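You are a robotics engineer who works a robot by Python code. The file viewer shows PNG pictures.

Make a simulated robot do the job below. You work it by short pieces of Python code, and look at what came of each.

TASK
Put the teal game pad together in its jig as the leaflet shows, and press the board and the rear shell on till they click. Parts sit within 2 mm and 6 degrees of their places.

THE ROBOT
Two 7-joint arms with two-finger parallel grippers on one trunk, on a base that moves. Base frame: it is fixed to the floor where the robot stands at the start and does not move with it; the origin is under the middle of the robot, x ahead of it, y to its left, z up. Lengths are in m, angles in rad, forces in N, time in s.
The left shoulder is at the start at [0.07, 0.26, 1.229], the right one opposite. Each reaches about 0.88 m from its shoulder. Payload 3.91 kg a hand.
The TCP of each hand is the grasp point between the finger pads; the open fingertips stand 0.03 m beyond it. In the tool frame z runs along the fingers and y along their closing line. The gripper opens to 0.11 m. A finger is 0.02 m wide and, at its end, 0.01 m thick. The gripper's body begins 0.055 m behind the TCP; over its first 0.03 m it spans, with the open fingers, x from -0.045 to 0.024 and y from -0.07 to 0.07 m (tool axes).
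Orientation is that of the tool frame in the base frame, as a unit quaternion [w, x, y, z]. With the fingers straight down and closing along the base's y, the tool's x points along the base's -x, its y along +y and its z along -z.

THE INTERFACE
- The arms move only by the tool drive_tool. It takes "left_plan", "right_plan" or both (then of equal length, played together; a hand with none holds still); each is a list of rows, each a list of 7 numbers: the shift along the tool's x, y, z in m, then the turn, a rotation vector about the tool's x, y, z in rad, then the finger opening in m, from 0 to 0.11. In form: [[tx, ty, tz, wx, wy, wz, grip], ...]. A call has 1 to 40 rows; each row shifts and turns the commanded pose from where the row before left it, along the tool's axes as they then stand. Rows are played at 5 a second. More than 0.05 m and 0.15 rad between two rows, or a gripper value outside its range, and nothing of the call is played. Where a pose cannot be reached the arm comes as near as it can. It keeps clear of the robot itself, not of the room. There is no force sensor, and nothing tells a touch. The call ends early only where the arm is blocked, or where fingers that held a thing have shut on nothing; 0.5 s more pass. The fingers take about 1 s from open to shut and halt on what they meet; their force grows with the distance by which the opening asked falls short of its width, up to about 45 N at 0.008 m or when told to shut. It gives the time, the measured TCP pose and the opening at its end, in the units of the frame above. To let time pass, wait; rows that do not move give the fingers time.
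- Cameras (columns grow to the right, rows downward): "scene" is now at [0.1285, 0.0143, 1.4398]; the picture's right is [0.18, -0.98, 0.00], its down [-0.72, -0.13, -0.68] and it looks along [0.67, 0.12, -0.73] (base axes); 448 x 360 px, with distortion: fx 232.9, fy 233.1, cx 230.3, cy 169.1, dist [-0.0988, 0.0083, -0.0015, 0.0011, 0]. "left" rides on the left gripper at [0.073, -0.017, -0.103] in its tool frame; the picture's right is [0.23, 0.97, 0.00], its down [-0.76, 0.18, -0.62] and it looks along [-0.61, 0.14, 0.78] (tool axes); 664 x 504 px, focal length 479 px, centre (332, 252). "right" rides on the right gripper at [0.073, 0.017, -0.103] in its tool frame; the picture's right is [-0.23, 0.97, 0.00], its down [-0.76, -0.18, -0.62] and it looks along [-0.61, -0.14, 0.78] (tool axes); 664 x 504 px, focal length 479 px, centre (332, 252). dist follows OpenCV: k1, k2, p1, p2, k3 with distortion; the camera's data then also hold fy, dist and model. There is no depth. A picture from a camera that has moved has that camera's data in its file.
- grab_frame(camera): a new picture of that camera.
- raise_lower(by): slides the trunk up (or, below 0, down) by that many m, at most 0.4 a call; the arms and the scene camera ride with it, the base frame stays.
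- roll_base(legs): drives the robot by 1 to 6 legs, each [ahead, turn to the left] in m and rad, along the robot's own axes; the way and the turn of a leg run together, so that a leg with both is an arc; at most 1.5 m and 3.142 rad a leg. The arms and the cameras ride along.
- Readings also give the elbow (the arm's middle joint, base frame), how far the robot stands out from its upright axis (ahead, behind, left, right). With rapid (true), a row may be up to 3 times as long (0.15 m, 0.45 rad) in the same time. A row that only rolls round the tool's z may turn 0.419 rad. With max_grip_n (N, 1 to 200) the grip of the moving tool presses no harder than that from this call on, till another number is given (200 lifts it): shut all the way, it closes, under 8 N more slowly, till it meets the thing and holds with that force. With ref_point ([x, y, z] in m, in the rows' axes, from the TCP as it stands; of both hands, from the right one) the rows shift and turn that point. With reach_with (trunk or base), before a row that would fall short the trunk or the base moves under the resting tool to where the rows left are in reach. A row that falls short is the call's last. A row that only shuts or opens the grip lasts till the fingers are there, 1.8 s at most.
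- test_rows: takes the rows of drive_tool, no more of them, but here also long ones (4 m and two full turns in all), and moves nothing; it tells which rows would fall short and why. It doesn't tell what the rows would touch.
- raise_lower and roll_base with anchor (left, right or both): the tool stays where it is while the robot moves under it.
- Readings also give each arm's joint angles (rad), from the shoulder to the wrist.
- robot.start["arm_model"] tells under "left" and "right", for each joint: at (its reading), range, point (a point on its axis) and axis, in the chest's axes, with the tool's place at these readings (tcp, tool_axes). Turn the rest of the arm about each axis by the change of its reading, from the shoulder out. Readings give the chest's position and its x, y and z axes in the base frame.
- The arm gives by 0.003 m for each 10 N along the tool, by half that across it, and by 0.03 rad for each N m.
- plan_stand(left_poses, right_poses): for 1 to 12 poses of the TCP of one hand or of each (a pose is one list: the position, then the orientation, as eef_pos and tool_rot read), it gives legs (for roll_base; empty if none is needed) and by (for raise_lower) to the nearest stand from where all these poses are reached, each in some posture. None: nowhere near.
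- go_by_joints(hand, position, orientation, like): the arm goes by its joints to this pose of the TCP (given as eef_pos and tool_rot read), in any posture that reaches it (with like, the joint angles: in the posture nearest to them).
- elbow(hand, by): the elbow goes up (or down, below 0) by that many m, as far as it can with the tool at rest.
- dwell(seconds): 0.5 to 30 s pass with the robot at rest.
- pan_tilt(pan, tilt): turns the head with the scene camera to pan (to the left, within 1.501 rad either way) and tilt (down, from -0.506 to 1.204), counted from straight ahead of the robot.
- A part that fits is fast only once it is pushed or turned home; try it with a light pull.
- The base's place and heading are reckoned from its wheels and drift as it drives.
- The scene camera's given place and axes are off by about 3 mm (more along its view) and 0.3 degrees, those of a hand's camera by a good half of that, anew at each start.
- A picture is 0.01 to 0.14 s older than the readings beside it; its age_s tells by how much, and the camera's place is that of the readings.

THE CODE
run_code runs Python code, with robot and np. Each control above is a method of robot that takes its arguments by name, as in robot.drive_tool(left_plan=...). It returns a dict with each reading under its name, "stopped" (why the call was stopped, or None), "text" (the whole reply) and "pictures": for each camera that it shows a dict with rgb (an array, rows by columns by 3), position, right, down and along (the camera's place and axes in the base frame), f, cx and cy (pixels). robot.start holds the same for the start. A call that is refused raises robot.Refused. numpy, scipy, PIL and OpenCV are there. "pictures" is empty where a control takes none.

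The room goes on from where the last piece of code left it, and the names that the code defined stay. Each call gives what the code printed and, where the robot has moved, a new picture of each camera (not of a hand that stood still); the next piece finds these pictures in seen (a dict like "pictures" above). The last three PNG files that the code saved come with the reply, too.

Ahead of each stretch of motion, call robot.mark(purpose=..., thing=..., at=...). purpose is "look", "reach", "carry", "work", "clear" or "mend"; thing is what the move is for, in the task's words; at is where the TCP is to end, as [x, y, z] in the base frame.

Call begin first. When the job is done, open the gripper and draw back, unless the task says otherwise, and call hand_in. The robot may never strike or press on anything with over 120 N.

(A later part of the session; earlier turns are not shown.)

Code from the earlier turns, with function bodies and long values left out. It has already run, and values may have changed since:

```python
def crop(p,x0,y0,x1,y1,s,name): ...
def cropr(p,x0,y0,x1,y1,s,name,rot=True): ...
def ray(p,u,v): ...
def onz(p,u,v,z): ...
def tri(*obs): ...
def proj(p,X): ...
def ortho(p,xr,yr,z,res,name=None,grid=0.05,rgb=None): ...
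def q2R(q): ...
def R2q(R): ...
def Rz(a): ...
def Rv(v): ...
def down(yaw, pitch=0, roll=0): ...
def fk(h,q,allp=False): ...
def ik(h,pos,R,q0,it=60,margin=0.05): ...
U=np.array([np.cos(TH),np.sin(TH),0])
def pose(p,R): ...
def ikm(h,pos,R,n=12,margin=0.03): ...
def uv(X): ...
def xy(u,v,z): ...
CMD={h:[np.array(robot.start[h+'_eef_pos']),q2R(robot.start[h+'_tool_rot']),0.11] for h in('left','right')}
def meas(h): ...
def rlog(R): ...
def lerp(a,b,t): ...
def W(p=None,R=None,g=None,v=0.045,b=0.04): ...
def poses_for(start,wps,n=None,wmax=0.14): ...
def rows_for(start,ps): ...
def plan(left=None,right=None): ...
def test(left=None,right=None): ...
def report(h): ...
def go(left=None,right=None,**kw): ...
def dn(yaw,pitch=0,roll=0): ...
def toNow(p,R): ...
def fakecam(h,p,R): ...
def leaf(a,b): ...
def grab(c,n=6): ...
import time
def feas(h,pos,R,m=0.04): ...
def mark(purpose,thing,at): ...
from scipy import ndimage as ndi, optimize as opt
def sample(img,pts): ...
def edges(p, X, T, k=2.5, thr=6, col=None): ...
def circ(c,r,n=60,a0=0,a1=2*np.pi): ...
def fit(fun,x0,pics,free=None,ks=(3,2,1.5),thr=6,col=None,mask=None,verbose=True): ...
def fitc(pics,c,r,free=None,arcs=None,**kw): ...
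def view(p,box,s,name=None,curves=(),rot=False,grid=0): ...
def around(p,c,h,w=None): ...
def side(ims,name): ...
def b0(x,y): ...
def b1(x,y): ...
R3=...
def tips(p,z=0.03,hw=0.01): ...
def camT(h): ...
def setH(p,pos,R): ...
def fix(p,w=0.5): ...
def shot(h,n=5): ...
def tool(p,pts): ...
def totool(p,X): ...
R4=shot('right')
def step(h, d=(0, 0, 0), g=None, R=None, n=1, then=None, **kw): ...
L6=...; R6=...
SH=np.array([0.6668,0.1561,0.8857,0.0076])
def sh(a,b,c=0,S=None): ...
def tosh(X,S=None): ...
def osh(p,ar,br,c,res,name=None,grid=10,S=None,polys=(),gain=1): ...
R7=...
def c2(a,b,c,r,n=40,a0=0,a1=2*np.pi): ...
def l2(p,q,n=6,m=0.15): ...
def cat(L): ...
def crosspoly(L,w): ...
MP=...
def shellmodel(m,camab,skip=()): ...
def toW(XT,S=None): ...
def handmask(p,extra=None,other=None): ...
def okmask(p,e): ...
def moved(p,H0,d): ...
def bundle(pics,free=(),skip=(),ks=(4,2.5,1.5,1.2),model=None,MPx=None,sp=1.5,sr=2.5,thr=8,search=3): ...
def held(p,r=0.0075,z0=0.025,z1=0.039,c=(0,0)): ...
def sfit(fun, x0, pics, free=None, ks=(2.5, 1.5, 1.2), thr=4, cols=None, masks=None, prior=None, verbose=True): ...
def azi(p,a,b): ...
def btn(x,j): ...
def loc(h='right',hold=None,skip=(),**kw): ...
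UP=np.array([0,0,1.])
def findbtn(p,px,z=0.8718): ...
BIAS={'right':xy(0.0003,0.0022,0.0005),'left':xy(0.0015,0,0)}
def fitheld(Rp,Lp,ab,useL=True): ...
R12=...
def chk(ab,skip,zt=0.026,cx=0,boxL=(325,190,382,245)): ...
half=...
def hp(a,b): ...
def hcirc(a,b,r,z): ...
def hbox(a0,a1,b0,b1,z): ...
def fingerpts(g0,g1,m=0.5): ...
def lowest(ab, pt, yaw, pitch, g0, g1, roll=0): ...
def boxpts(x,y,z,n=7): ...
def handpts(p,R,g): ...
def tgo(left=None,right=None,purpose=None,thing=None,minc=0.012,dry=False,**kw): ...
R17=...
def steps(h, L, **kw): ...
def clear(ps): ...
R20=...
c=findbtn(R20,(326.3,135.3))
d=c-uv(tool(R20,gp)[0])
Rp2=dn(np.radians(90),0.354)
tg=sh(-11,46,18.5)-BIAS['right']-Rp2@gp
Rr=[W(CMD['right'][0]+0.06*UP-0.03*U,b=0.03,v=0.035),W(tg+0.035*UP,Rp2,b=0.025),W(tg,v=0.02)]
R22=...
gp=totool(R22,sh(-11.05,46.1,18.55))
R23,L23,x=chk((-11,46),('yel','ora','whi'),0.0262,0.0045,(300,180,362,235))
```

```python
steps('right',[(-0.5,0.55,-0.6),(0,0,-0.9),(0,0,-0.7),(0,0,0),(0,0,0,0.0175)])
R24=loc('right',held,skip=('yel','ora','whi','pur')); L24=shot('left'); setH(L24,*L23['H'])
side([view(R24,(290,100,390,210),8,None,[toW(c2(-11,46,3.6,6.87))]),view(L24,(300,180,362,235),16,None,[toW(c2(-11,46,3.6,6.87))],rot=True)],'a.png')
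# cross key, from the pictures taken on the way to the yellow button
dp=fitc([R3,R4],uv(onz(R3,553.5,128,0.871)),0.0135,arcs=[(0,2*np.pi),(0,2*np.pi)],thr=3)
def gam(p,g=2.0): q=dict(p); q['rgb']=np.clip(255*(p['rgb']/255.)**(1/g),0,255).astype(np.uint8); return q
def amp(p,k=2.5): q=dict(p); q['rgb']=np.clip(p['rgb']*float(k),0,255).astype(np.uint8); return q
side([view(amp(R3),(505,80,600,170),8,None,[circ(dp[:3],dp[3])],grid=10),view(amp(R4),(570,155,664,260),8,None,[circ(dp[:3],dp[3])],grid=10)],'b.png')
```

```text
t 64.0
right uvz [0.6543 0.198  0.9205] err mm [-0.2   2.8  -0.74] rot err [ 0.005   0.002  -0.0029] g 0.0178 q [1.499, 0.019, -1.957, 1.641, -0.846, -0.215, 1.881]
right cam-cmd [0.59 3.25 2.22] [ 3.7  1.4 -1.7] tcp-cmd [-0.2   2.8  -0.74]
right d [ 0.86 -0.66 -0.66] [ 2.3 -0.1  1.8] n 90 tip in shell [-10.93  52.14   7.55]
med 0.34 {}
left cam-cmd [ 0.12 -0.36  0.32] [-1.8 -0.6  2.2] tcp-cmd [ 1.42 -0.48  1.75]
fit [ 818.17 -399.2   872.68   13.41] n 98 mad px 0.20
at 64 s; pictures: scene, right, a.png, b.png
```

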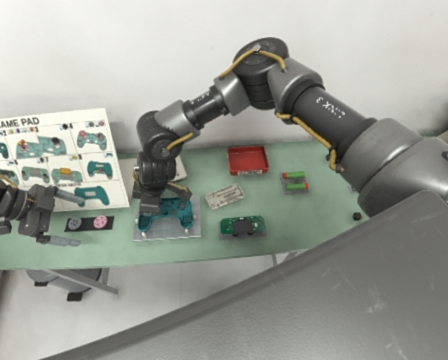

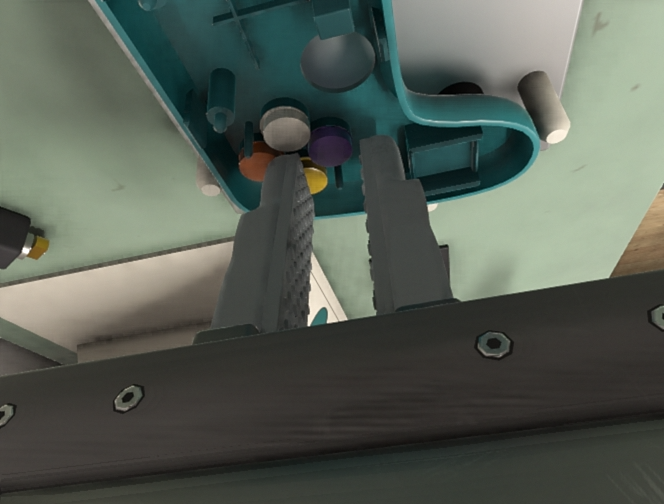

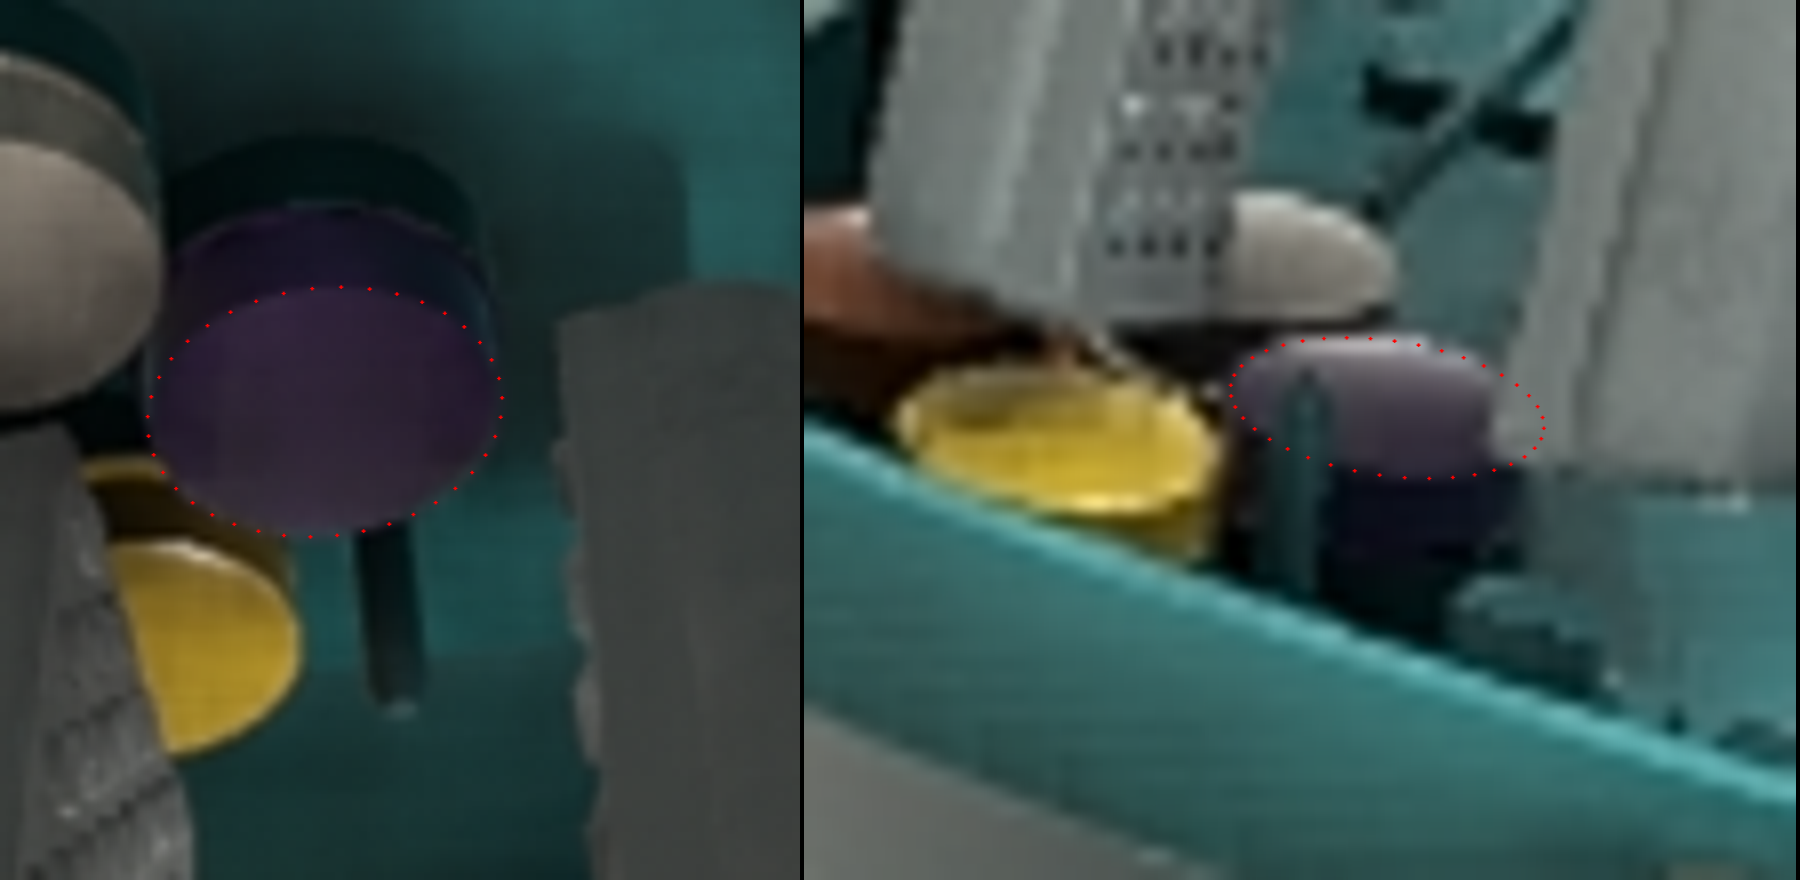

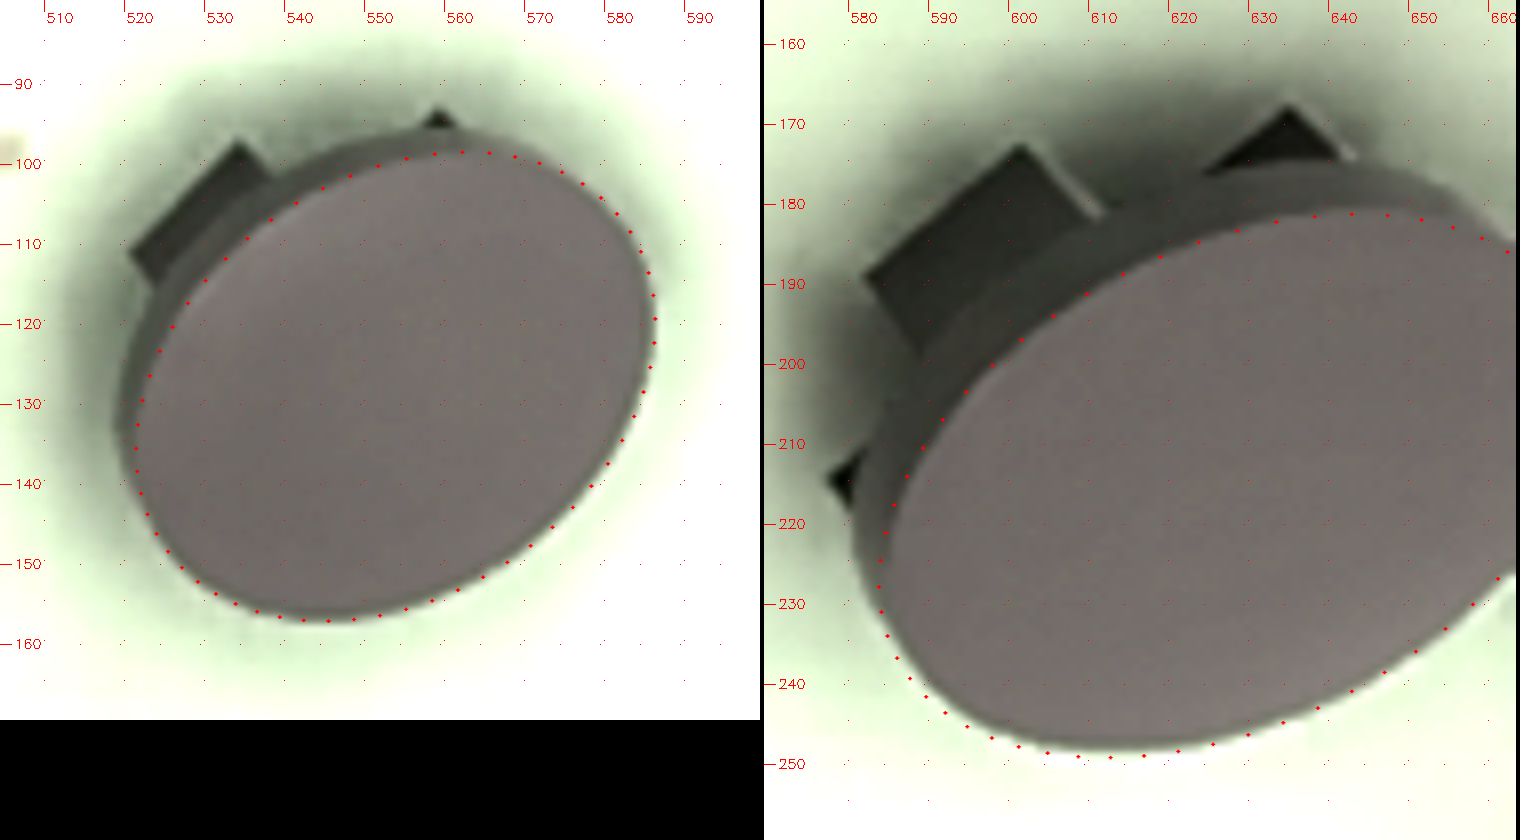

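```python
for p,O in ((R4,[(582,189),(601.6,172.2),(635.2,167.3),(577.2,214.3)]),(R3,[(520.3,111),(534.4,97),(559.3,92.7)])):
    d1=fitc([p],uv(onz(p,*proj(p,xy(*dp[:3])),0.8718)),dp[3],free=[0,1,3],thr=2,ks=(1.5,1.2))
    def res(x):
        yaw,L,w,z=x; cs=[(L,w),(L,-w),(w,-L),(w,L)]
        return np.concatenate([proj(p,xy(d1[0]+(np.cos(yaw)*a-np.sin(yaw)*b)/1000,d1[1]+(np.sin(yaw)*a+np.cos(yaw)*b)/1000,z/1000))-o for (a,b),o in zip(cs,O)])
    s=opt.least_squares(res,[2.2,11.5,3.8,860]); print(s.x,np.degrees(s.x[0]),np.round(s.fun,2))
    a=np.arctan2(*(uv(p['position'])[:2]-d1[:2])[::-1])
    fitc([p],[d1[0],d1[1],d1[2]-0.003],d1[3],free=[2],arcs=[(a-1.2,a+1.2)],thr=3)
hcirc(-11,46,7,3.7)
for cx in (0,3):
    print([(int(d),round(lowest((0,-46),np.array([cx,0,26.5]),np.radians(d),0.0,26,30.5),1)) for d in range(0,360,10)])
```

```text
fit [ 819.   -399.8   871.8    13.54] n 43 mad px 0.06
[  2.2978  11.5072   3.9543 860.0617] 131.6542584534059 [-0.28 -0.12  0.03  0.1   0.    0.26 -0.04 -0.01]
fit [ 819.   -399.8   868.04   13.54] n 48 mad px 0.20
fit [ 818.43 -399.73  871.8    13.49] n 55 mad px 0.09
[  2.2998  11.4468   3.9602 860.1543] 131.7696115630262 [ 0.03  0.06 -0.08 -0.14  0.01  0.11]
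fit [ 818.43 -399.73  868.16   13.49] n 57 mad px 0.09
[(0, 14.4), (10, 12.8), (20, 12.8), (30, 12.8), (40, 12.8), (50, 12.8), (60, 12.8), (70, 12.8), (80, 12.8), (90, 11.5), (100, 11.5), (110, 11.5), (120, 11.5), (130, 11.5), (140, 11.5), (150, 11.5), (160, 11.5), (170, 11.5), (180, 14.4), (190, 12.8), (200, 12.8), (210, 12.8), (220, 12.8), (230, 12.8), (240, 12.8), (250, 12.8), (260, 12.8), (270, 11.5), (280, 11.5), (290, 11.5), (300, 11.5), (310, 11.5), (320, 11.5), (330, 11.5), (340, 11.5), (350, 11.5)]
[(0, 14.4), (10, 14.4), (20, 12.8), (30, 12.8), (40, 12.8), (50, 12.8), (60, 12.8), (70, 12.8), (80, 12.8), (90, 11.5), (100, 11.5), (110, 14.5), (120, 11.5), (130, 14.4), (140, 3.8), (150, 3.8), (160, 11.5), (170, 11.5), (180, 11.5), (190, 12.8), (200, 12.8), (210, 12.8), (220, 12.8), (230, 12.8), (240, 12.8), (250, 12.8), (260, 12.8), (270, 11.5), (280, 11.5), (290, 11.5), (300, 11.5), (310, 11.5), (320, 11.5), (330, 11.5), (340, 14.5), (350, 11.5)]
at 64 s; pictures: none, as the robot has not moved
```

```python
for cx in (2,3,4,5):
    print(cx,[(int(d),round(max(lowest((a,-46+b),np.array([cx,0,26.3]),np.radians(d),0.0,26,30.5) for a in(-.4,.4) for b in(-.4,.4)),1)) for d in range(134,164,3)])
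Rd=dn(np.radians(97.5)); gp=np.array([0.0035,0,0.026])
tg=xy(0.8187,-0.3997,0.8718+0.008)-Rd@gp-xy(0,0.0015,0)
Rr=[W(CMD['right'][0]+0.04*UP,b=0.022),W(tg+0.05*UP,Rd,0.045,b=0.03),W(tg,v=0.025)]
if tgo(None,Rr,'reach','cross key'):
    R25=shot('right'); L25=shot('left'); handmask(L25); bundle([L25],skip=('yel','ora','whi','pur'))
    view(L25,(305,185,372,235),18,'a.png',[toW(c2(a,b,3.6,6.87)) for a,b in((0,57),(11,46),(0,35),(-11,46))],rot=True)
```

```text
2 [(134, 14.6), (137, 14.6), (140, 14.6), (143, 4.0), (146, 11.7), (149, 11.7), (152, 11.7), (155, 11.7), (158, 11.7), (161, 11.7)]
3 [(134, 14.6), (137, 14.6), (140, 14.6), (143, 4.0), (146, 4.0), (149, 4.0), (152, 11.7), (155, 11.7), (158, 11.7), (161, 11.7)]
4 [(134, 14.6), (137, 14.6), (140, 14.6), (143, 4.0), (146, 4.0), (149, 4.0), (152, 4.0), (155, 11.7), (158, 11.7), (161, 11.7)]
5 [(134, 14.6), (137, 14.6), (140, 14.6), (143, 4.0), (146, 4.0), (149, 4.0), (152, 4.0), (155, 4.0), (158, 11.7), (161, 11.7)]
right wall 0.020 leaflet 0.057 other leaflet 0.302 table 0.016
t 68.1 rows 18
right uvz [ 0.8175 -0.3959  0.9054] err mm [-0.75  1.82 -0.4 ] rot err [ 0.0044  0.004  -0.0075] g 0.0456 q [1.628, 1.155, -2.166, 1.567, -1.028, 0.031, 0.602]
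right cam-cmd [-0.21  1.53 -0.26] [ 6.4  5.3 -4.7] tcp-cmd [-0.75  1.82 -0.4 ]
left cam-cmd [ 0.36 -0.6   0.38] [-1.5 -0.4  2.2] tcp-cmd [ 1.67 -0.74  1.75]
left d [ 1.19  0.15 -1.1 ] [-1.6  1.2  1.4] n 263 tip in shell [-62.55 207.23  69.09]
med 0.36 {}
at 68 s; pictures: scene, right, a.png
```

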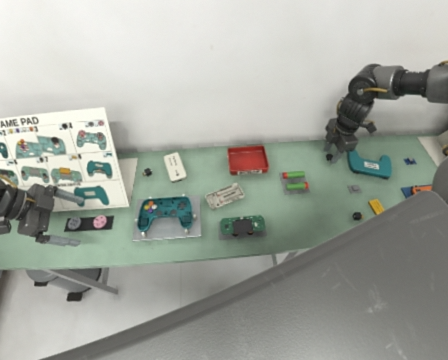

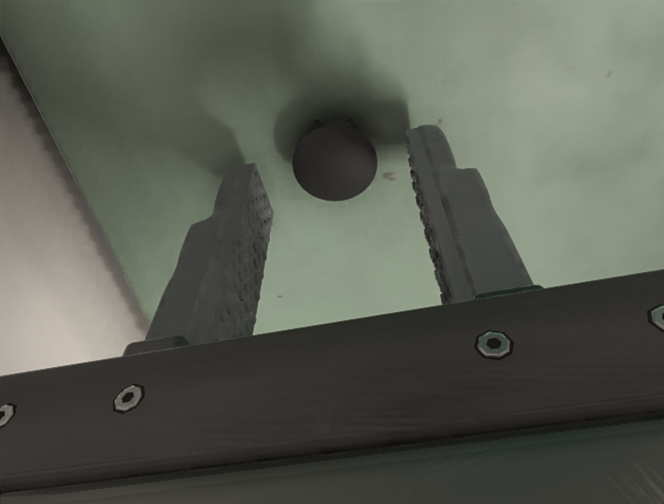

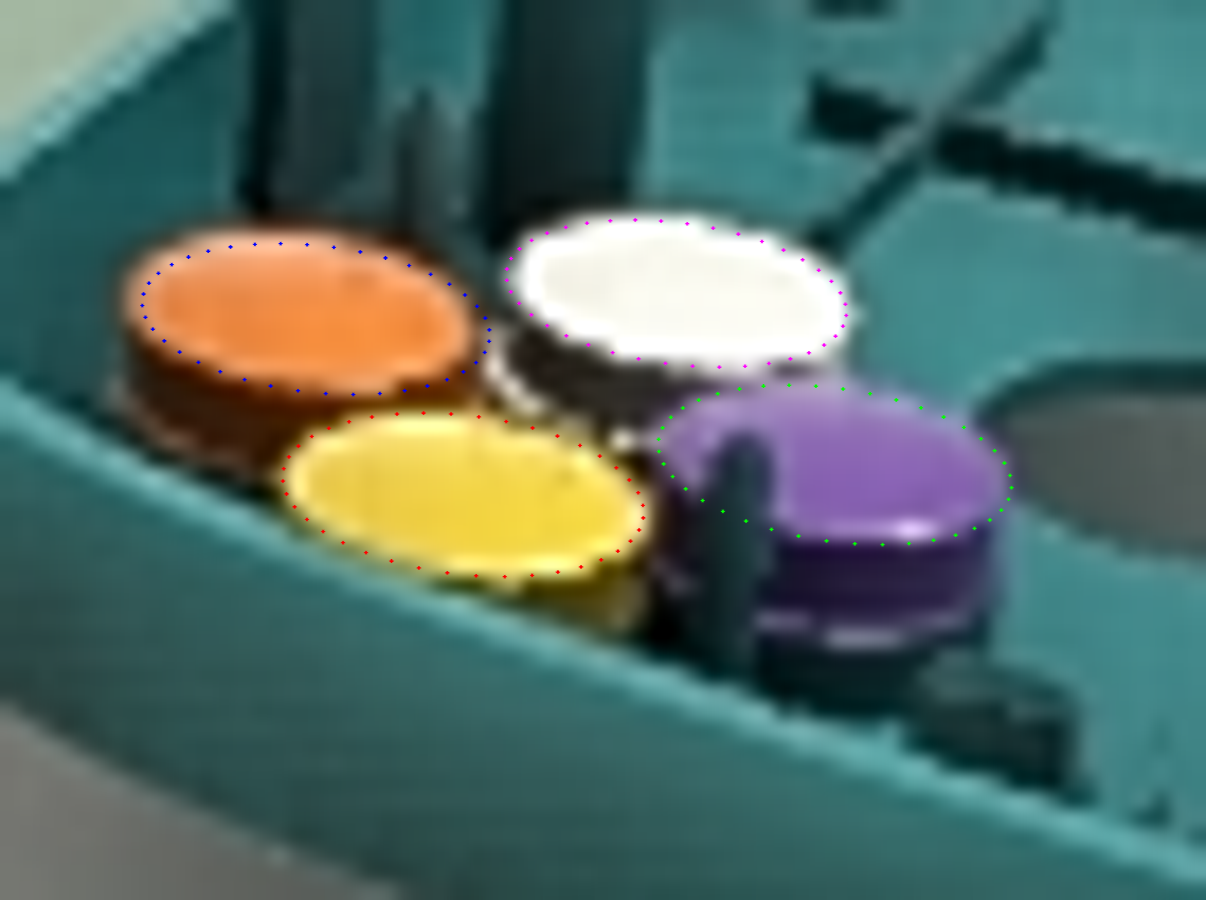

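```python
def finddisc(p,px,z,r,thr=2):
    c=uv(onz(p,*px,z)); a=fitc([p],c,r,free=[0,1,2],ks=(2,1.5,1.2),thr=thr); b=fitc([p],uv(onz(p,*proj(p,xy(*a[:3])),z)),r,free=[0,1],ks=(1.2,),thr=thr)
    print('tool',totool(p,xy(*a[:3]))*1000,totool(p,xy(*b[:3]))*1000); return (a[:3]+b[:3])/2
c=finddisc(R25,(335,163.8),0.8718,0.0135)
Rd=dn(np.radians(99.8)); gp=np.array([0.004,0,0.0258])
d=c-uv(R25['H'][0]+Rz(np.radians(2.3))@R25['H'][1]@gp); print(d)
def dpadpts(c,yaw):
    P_=crosspoly(11.5,3.95)@Rz(yaw)[:2,:2].T/1000; return np.array([xy(c[0]+a,c[1]+b,c[2]-0.0117) for a,b in P_])
im=view(amp(R25,2),(280,100,390,215),7,None,[circ(c,0.0135),dpadpts(c,np.radians(41.7))]); side([im],'a.png')
if np.linalg.norm(d[:2])<0.004 and abs(d[2]+0.008)<0.0015:
    step('right',d,g=0.038,R=Rd,n=2,then=0.0,max_grip_n=12); R26=shot('right'); c2_=uv(tool(R26,gp)[0])
    side([im,view(amp(R26,2),(280,100,390,215),7,None,[circ(c2_,0.0135),dpadpts(c2_,np.radians(41.7))])],'a.png')
```

```text
fit [ 817.71 -397.6   872.66   13.5 ] n 59 mad px 0.10
fit [ 817.74 -397.11  871.8    13.5 ] n 59 mad px 0.25
tool [ 1.7178  0.1186 32.7963] [ 1.243   0.024  33.6623]
[-0.0006  0.0025 -0.0074]
t 70.2
right uvz [ 0.8158 -0.3937  0.8982] err mm [-1.83  1.52 -0.19] rot err [ 0.0043  0.0041 -0.006 ] g 0.0257 q [1.611, 1.147, -2.168, 1.569, -1.011, 0.024, 0.569]
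right cam-cmd [0.51 2.59 0.97] [ 6.3  4.6 -6.9] tcp-cmd [-1.83  1.52 -0.19]
at 70 s; pictures: scene, right, a.png
```

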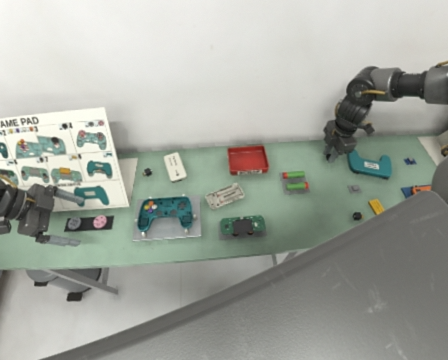

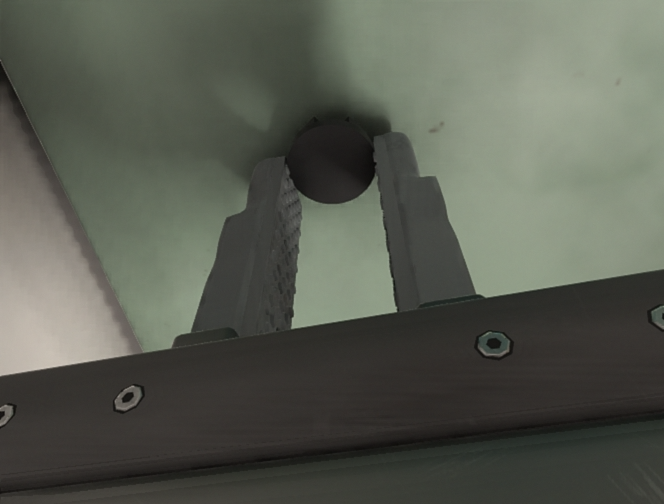

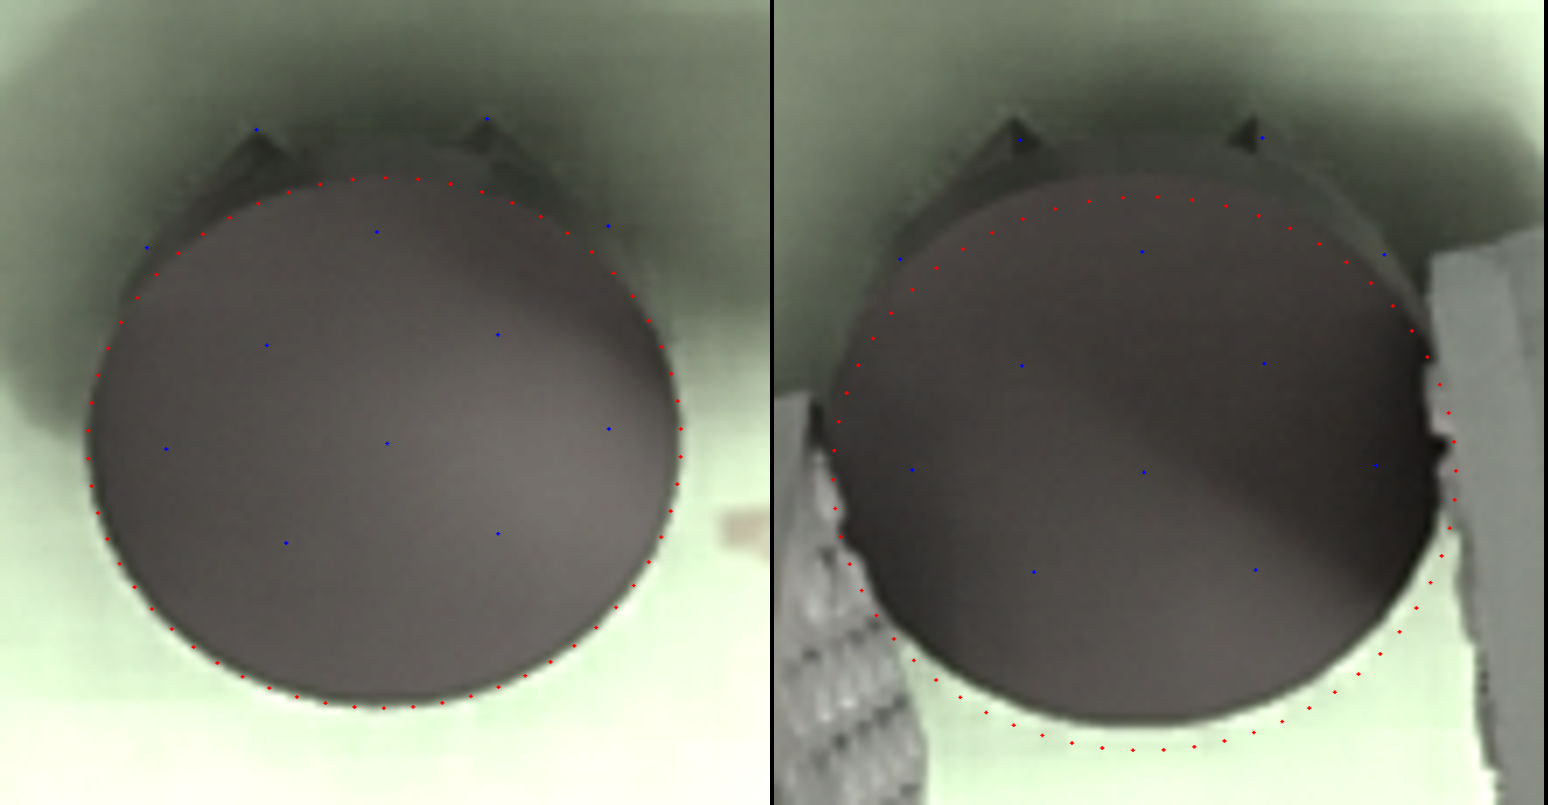

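```python
c=finddisc(R26,(332.5,164),0.872,0.0135); gp=totool(R26,xy(*c)); print(gp)
Rd2=dn(np.radians(148.4)); BT=('yel','ora','whi','pur')
tg=sh(0,-46,19.5)-BIAS['right']-Rd2@gp
Rr=[W(CMD['right'][0]+0.06*UP-0.015*U,b=0.03,v=0.035),W(xy(0.76,-0.25,0.965),dn(np.radians(104)),b=0.1),W(tg+0.03*UP,Rd2,b=0.025),W(tg,v=0.02)]
heldD=lambda p: held(p,0.0142,0.025,0.039,gp[:2])
if tgo(None,Rr,'carry','cross key'):
    R27=loc('right',heldD,skip=BT); L27=shot('left'); handmask(L27,[heldD(R27)],R27); bundle([L27],skip=BT)
    c=uv(tool(R27,gp)[0]); print(tosh(tool(R27,gp)[0]))
    cur=[circ(c,0.0135),dpadpts(c,SH[3])]
    side([view(amp(R27,1.6),(270,85,400,215),7,None,cur),view(amp(L27,1.6),(265,225,335,290),13,None,cur,rot=True)],'a.png')
```

```text
fit [ 817.81 -397.83  872.42   13.5 ] n 51 mad px 0.10
fit [ 817.81 -397.6   872.     13.5 ] n 52 mad px 0.18
tool [ 4.8943 -0.1119 26.3314] [ 4.6742 -0.1567 26.7492]
[ 0.0048 -0.0001  0.0265]
right wall 0.023 leaflet 0.083 other leaflet 0.304 table 0.021
t 74.1 rows 17
right uvz [0.6618 0.1115 0.9311] err mm [-0.91  1.23 -0.14] rot err [ 0.0026  0.0011 -0.006 ] g 0.0257 q [1.583, 0.002, -1.977, 1.681, -1.162, -0.03, 0.972]
right cam-cmd [0.79 1.19 2.26] [ 0.7  1.3 -4.6] tcp-cmd [-0.91  1.23 -0.14]
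right d [ 0.55  1.23 -0.41] [ 0.6 -1.6  1.8] n 119 tip in shell [ -3.91 -43.27  16.19]
med 0.35 {}
left cam-cmd [ 0.1  -0.05  0.25] [-2.  -0.7  2.2] tcp-cmd [ 1.   -0.08 -0.05]
left d [ 1.25 -0.12 -0.45] [-2.7  0.5  2.4] n 229 tip in shell [-62.93 207.54  68.8 ]
med 0.35 {}
[  0.2024 -45.7174  19.6499]
at 74 s; pictures: scene, right, a.png
```

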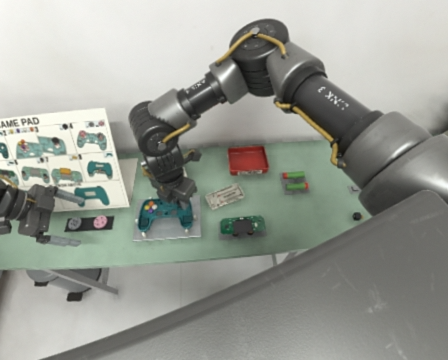

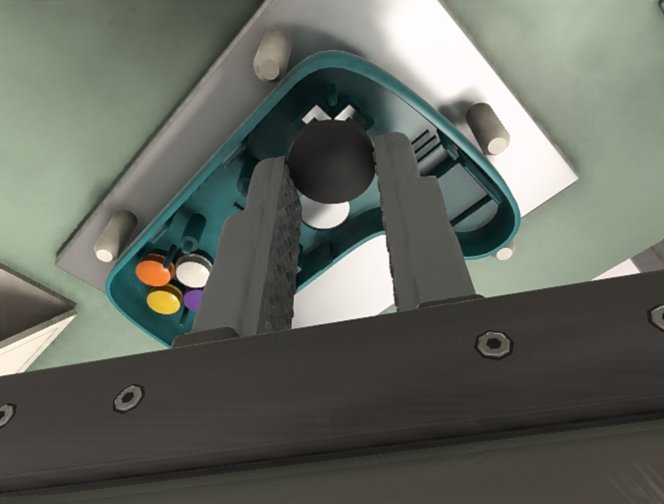

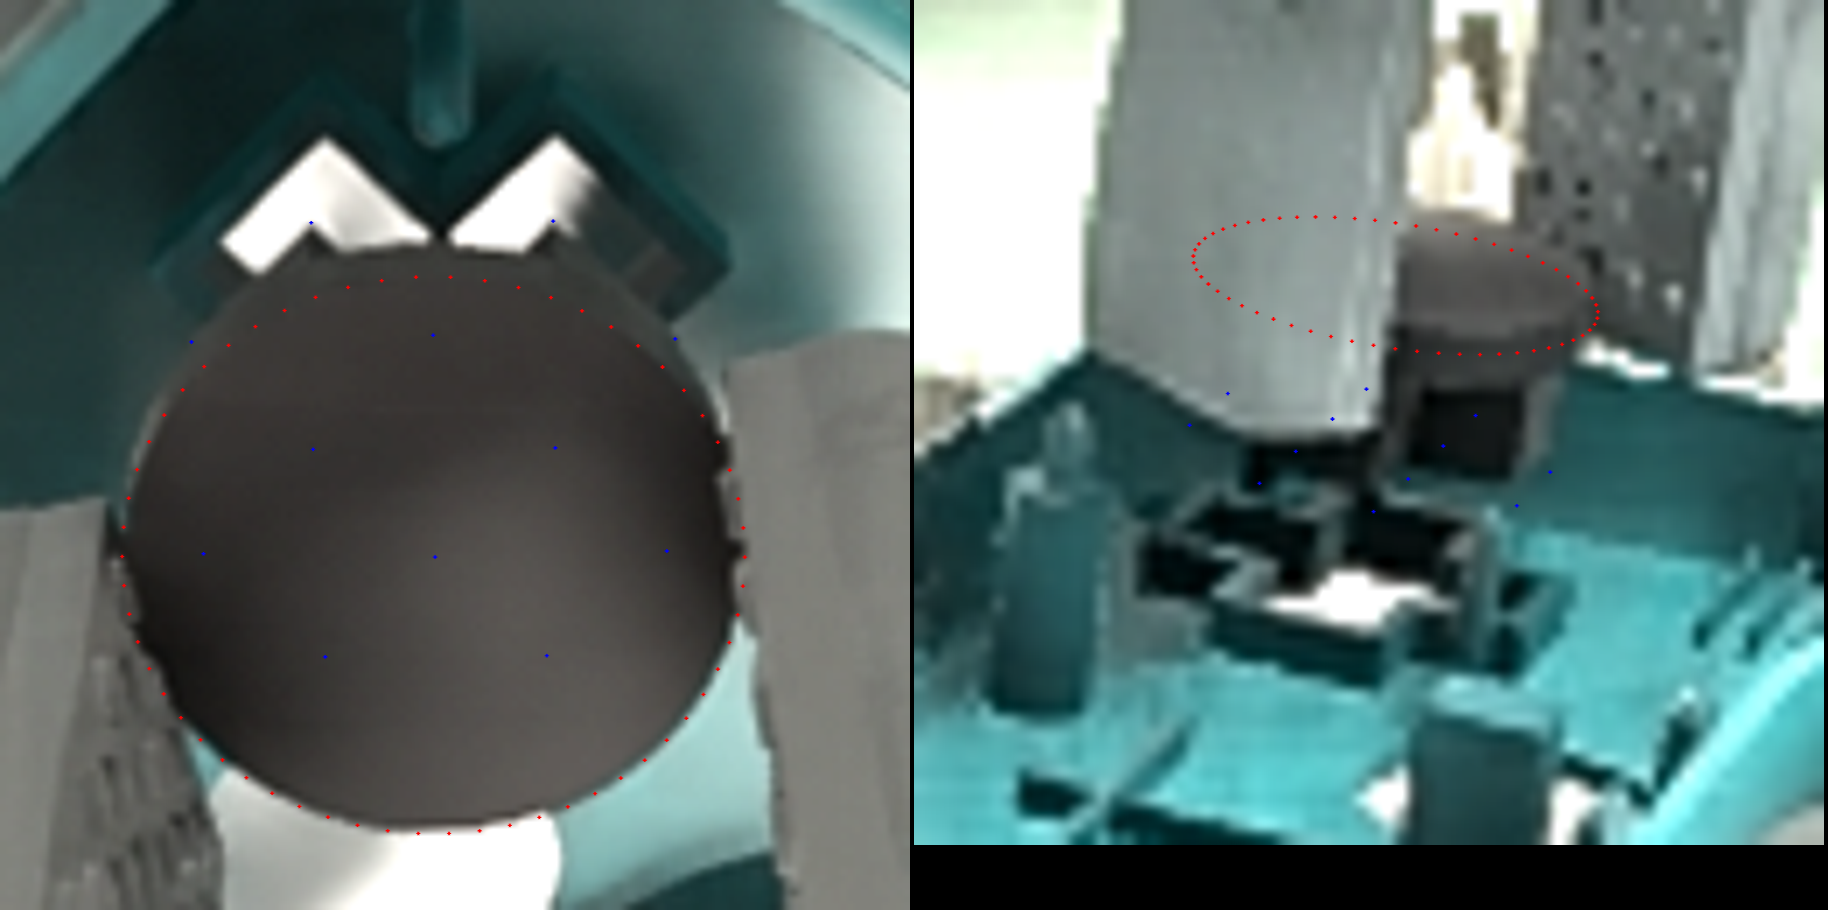

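```python
from scipy.interpolate import CubicSpline
HALF=np.array(half,float)
def outline(offs,base=HALF,n=260):
    full=np.vstack([base,base[-2::-1]*[1,-1]]); s=np.r_[0,np.cumsum(np.linalg.norm(np.diff(full,axis=0),axis=1))]
    cs=CubicSpline(s,full,bc_type='periodic'); d=cs(s,1); d/=np.linalg.norm(d,axis=1)[:,None]; nn=np.c_[d[:,1],-d[:,0]]
    o=np.r_[offs,offs[-2::-1]]; f2=full+nn*o[:,None]; f2[-1]=f2[0]; cs=CubicSpline(s,f2,bc_type='periodic')
    t=np.linspace(0,s[-1],n,endpoint=False); P_=cs(t); T=cs(t,1); T/=np.linalg.norm(T,axis=1)[:,None]
    return P_,T,np.c_[T[:,1],-T[:,0]]
P0,T0,N0=outline(np.zeros(len(HALF)))
for i in range(len(HALF)): MP['o%d'%i]=0.0
MP.update(wt=1.8,ga=-80,gb=60,ga2=-80,gb2=60,bz=3.7)
def shellmodel2(m,cam,skip=()):
    L=[shellmodel(m,cam,tuple(skip)+('rim',))]
    if 'rim' not in skip:
        P_,T,N=outline(np.array([m['o%d'%i] for i in range(len(HALF))]))
        facing=((cam[:2]-P0)*N0).sum(1)>0
        Q=P_+N*np.where(facing,-1,1)[:,None]*m['wt']/2
        L.append((np.c_[Q,np.full(len(Q),m['rz'])],np.c_[T,np.zeros(len(T))]))
    L+=[c2(m['ga'],m['gb'],m['jz'],m['jr'],20),c2(m['ga2'],-m['gb2'],m['jz'],m['jr'],20)]
    return cat(L)
print(tosh(onz(R6,487.5,234,0.8907)),tosh(onz(R12,620,132.5,0.8907)))
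g=tosh(onz(R6,487.5,234,0.8907));MP['ga2'],MP['gb2']=g[0],-g[1]; g=tosh(onz(R12,620,132.5,0.8907));MP['ga'],MP['gb']=g[0],g[1]
t0=time.time()
bundle([R6,R7,L6,R12,R17],free=[k for k in MP if k not in('D','ra','na','bz')],model=shellmodel2,skip=('yel','ora'))
print(time.time()-t0)
bundle([R27],model=shellmodel2,skip=BT);bundle([L27],model=shellmodel2,skip=BT)
print(tosh(tool(R27,gp)[0]))
view(R27,(80,30,560,350),3,'a.png',[toW(shellmodel2(MP,tosh(R27['position']),BT))])
c=uv(tool(R27,gp)[0]);cur=[circ(c,0.0135),dpadpts(c,SH[3])]
view(amp(L27,1.5),(200,160,395,290),8,'b.png',[toW(shellmodel2(MP,tosh(L27['position']),BT))]+cur+[tips(R27)],rot=True);
```

```text
[-79.7244 -58.8854   5.    ] [-79.9899  58.3652   5.    ]
right d [-0.01  0.51 -0.35] [-4.4  1.5  0.5] n 532 tip in shell [ 8.23  1.34 70.07]
right d [ 1.13  1.35 -0.06] [ 0.3 -2.   1.1] n 288 tip in shell [ 0.22 57.91 14.34]
left d [ 0.05  1.82 -0.69] [-4.3 -1.2  1.6] n 569 tip in shell [-63.34 209.19  69.15]
right d [ 0.27  0.45 -0.92] [1.9 0.7 0.7] n 264 tip in shell [10.4  46.21 14.17]
right d [ 1.34  0.7  -0.52] [-1.   0.   5.4] n 262 tip in shell [-3.76 36.88 14.94]
med 0.33 {'ri': 5.78, 'ro': 7.48, 's': 11.01, 'L': 11.88, 'w': 4.38, 'cz': 0.1, 'ha': -19.51, 'hb': 20.98, 'hr': 10.16, 'hz': -3.89, 'ht': 1.89, 'ja': 30.31, 'jb': 50.04, 'jb2': 50.03, 'ja2': 30.38, 'jz': 5.01, 'jr': 3.06, 'pa': 12.02, 'pb': 16.99, 'pz': 11.04, 'pr': 3.5, 'rz': 7.73, 'sa': -39.05, 'sb': 83.71, 'sa2': -39.14, 'sb2': 83.61, 'o0': -0.16, 'o1': -0.21, 'o2': -0.16, 'o3': -0.14, 'o4': -0.09, 'o5': -0.38, 'o6': -0.22, 'o7': 0.01, 'o8': 0.09, 'o9': 0.14, 'o10': 0.28, 'o11': -0.07, 'o12': -0.03, 'o13': 0.26, 'o14': -0.87, 'o15': 0.43, 'o16': 0.09, 'o17': 0.04, 'o18': 0.49, 'o19': 0.42, 'o20': 0.62, 'o21': 0.65, 'o22': 0.49, 'o23': -0.06, 'o24':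 -0.09, 'wt': 2.17, 'ga': -80.03, 'gb': 59.92, 'ga2': -80.24, 'gb2': 59.82}
42.546300411224365
right d [0.74 1.1  0.01] [-0.8 -0.3  4.2] n 220 tip in shell [ -3.77 -43.45  16.61]
med 0.32 {}
left d [ 0.7   0.5  -0.43] [-3.6 -0.9  3.2] n 389 tip in shell [-63.42 208.14  68.84]
med 0.37 {}
[  0.3582 -45.8787  20.0636]
at 74 s; pictures: a.png, b.png
```

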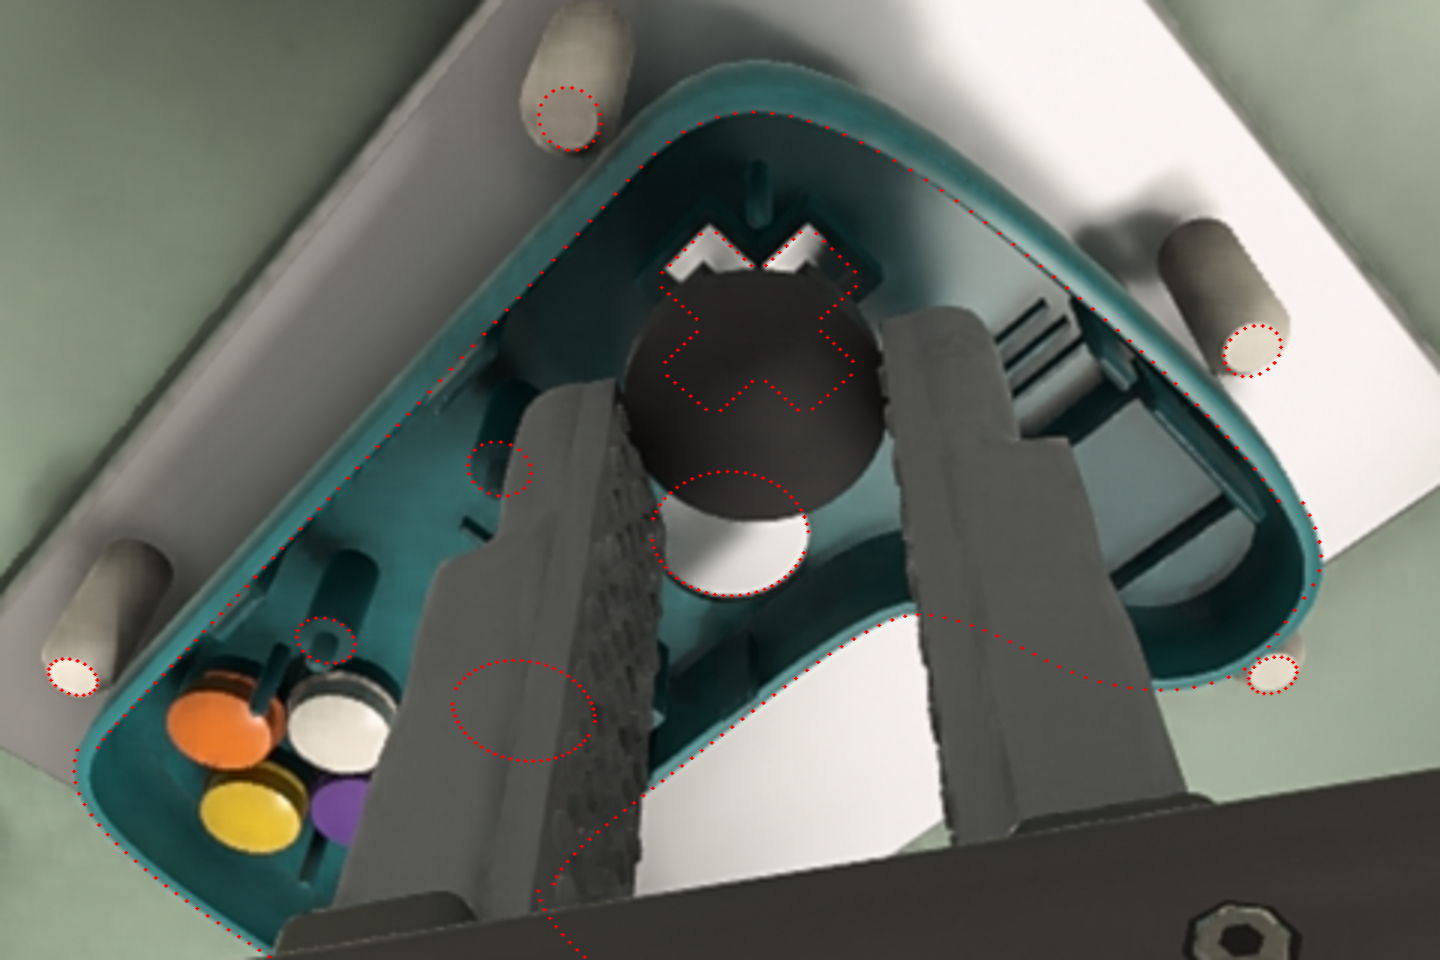

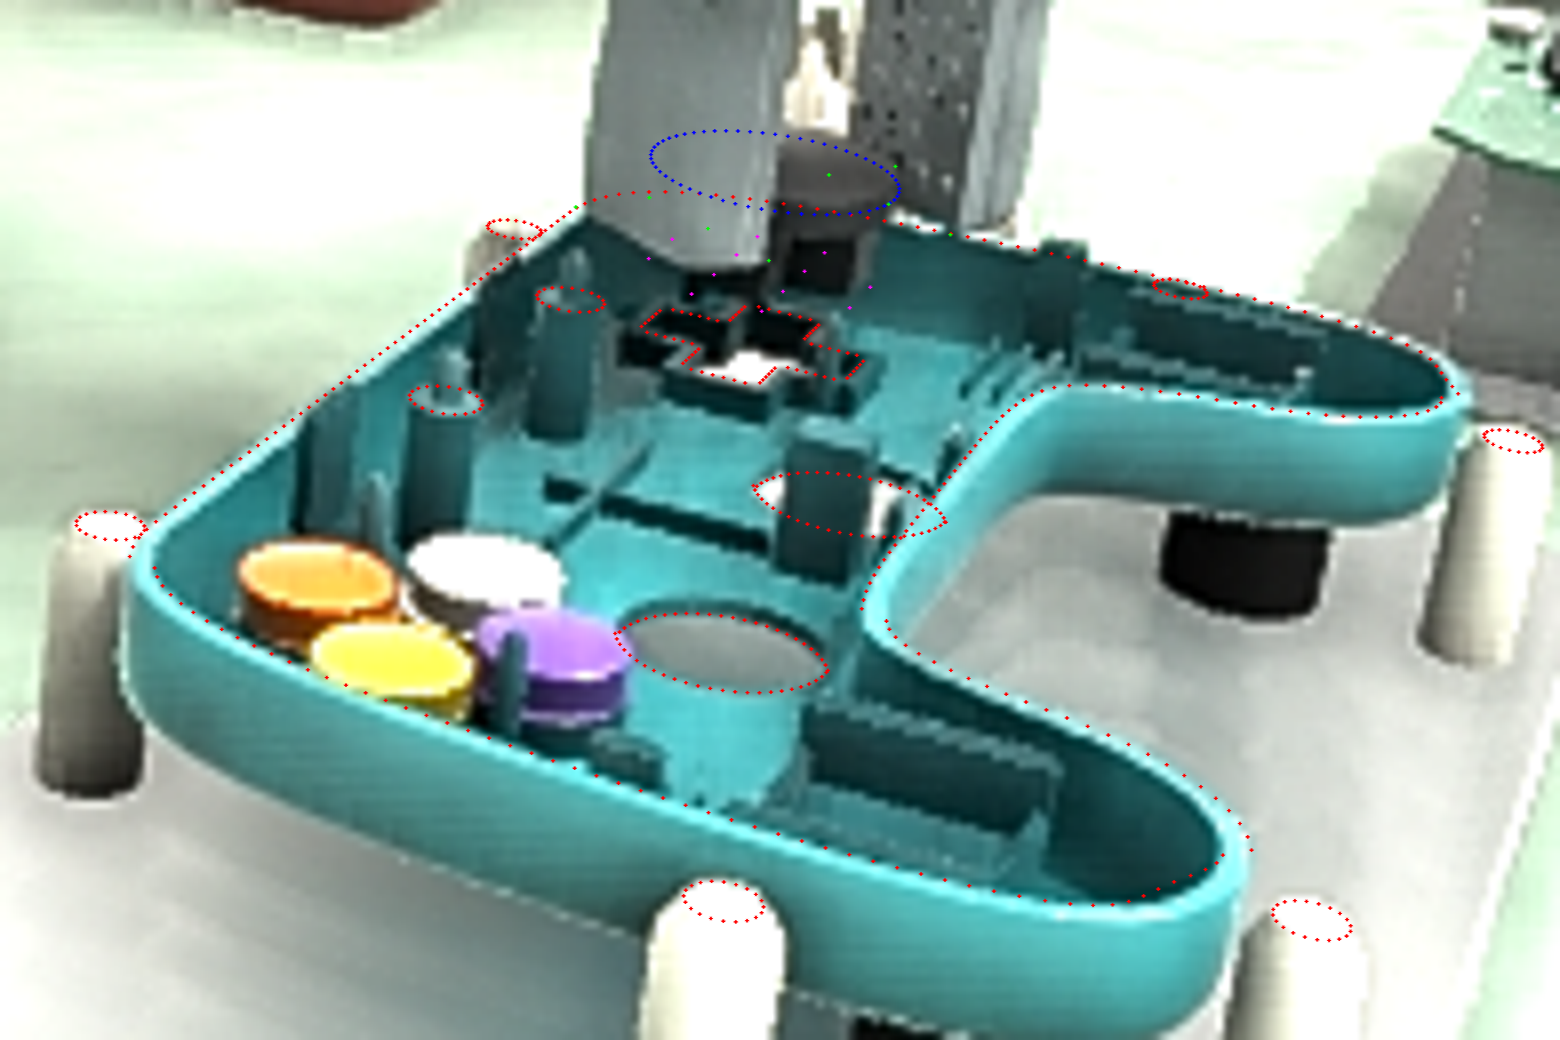

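```python
gp=totool(R27,sh(0.65,-46.05,20.55)); print(gp)
def both(hold,skip,h='right'):
    o='left' if h=='right' else 'right'
    A=loc(h,hold,skip=skip,model=shellmodel2); B=shot(o); handmask(B,[hold(A)] if hold else None,A); bundle([B],skip=skip,model=shellmodel2); return A,B
step('right',(-0.0008,0,-0.0083),n=3)
R28,L28=both(heldD,BT)
c=uv(tool(R28,gp)[0]); print(tosh(tool(R28,gp)[0]))
cur=[circ(c,0.0135),dpadpts(c,SH[3])]
side([view(amp(R28,1.6),(270,85,400,215),7,None,cur),view(amp(L28,1.6),(265,220,335,285),13,None,cur,rot=True)],'a.png')
```

```text
[ 0.0051 -0.0001  0.0261]
t 75.2
right uvz [0.6619 0.1116 0.9224] err mm [ 0.01  1.3  -0.54] rot err [ 0.0015  0.0037 -0.008 ] g 0.0257 q [1.566, -0.002, -1.986, 1.665, -1.154, -0.042, 0.962]
right cam-cmd [1.11 0.11 0.98] [ 1.3  2.8 -7.9] tcp-cmd [ 0.01  1.3  -0.54]
right d [0.93 1.58 0.05] [ 0.9 -1.2  5.9] n 216 tip in shell [ -3.8  -43.42   7.5 ]
med 0.38 {}
left cam-cmd [ 0.22 -0.38  0.31] [-1.7 -0.5  2.2] tcp-cmd [ 1.13 -0.42  0.05]
left d [ 0.88  0.72 -0.54] [-3.3 -0.2  2.3] n 342 tip in shell [-63.15 208.04  68.8 ]
med 0.37 {}
[  0.6236 -46.031   11.4361]
at 75 s; pictures: scene, right, a.png
```

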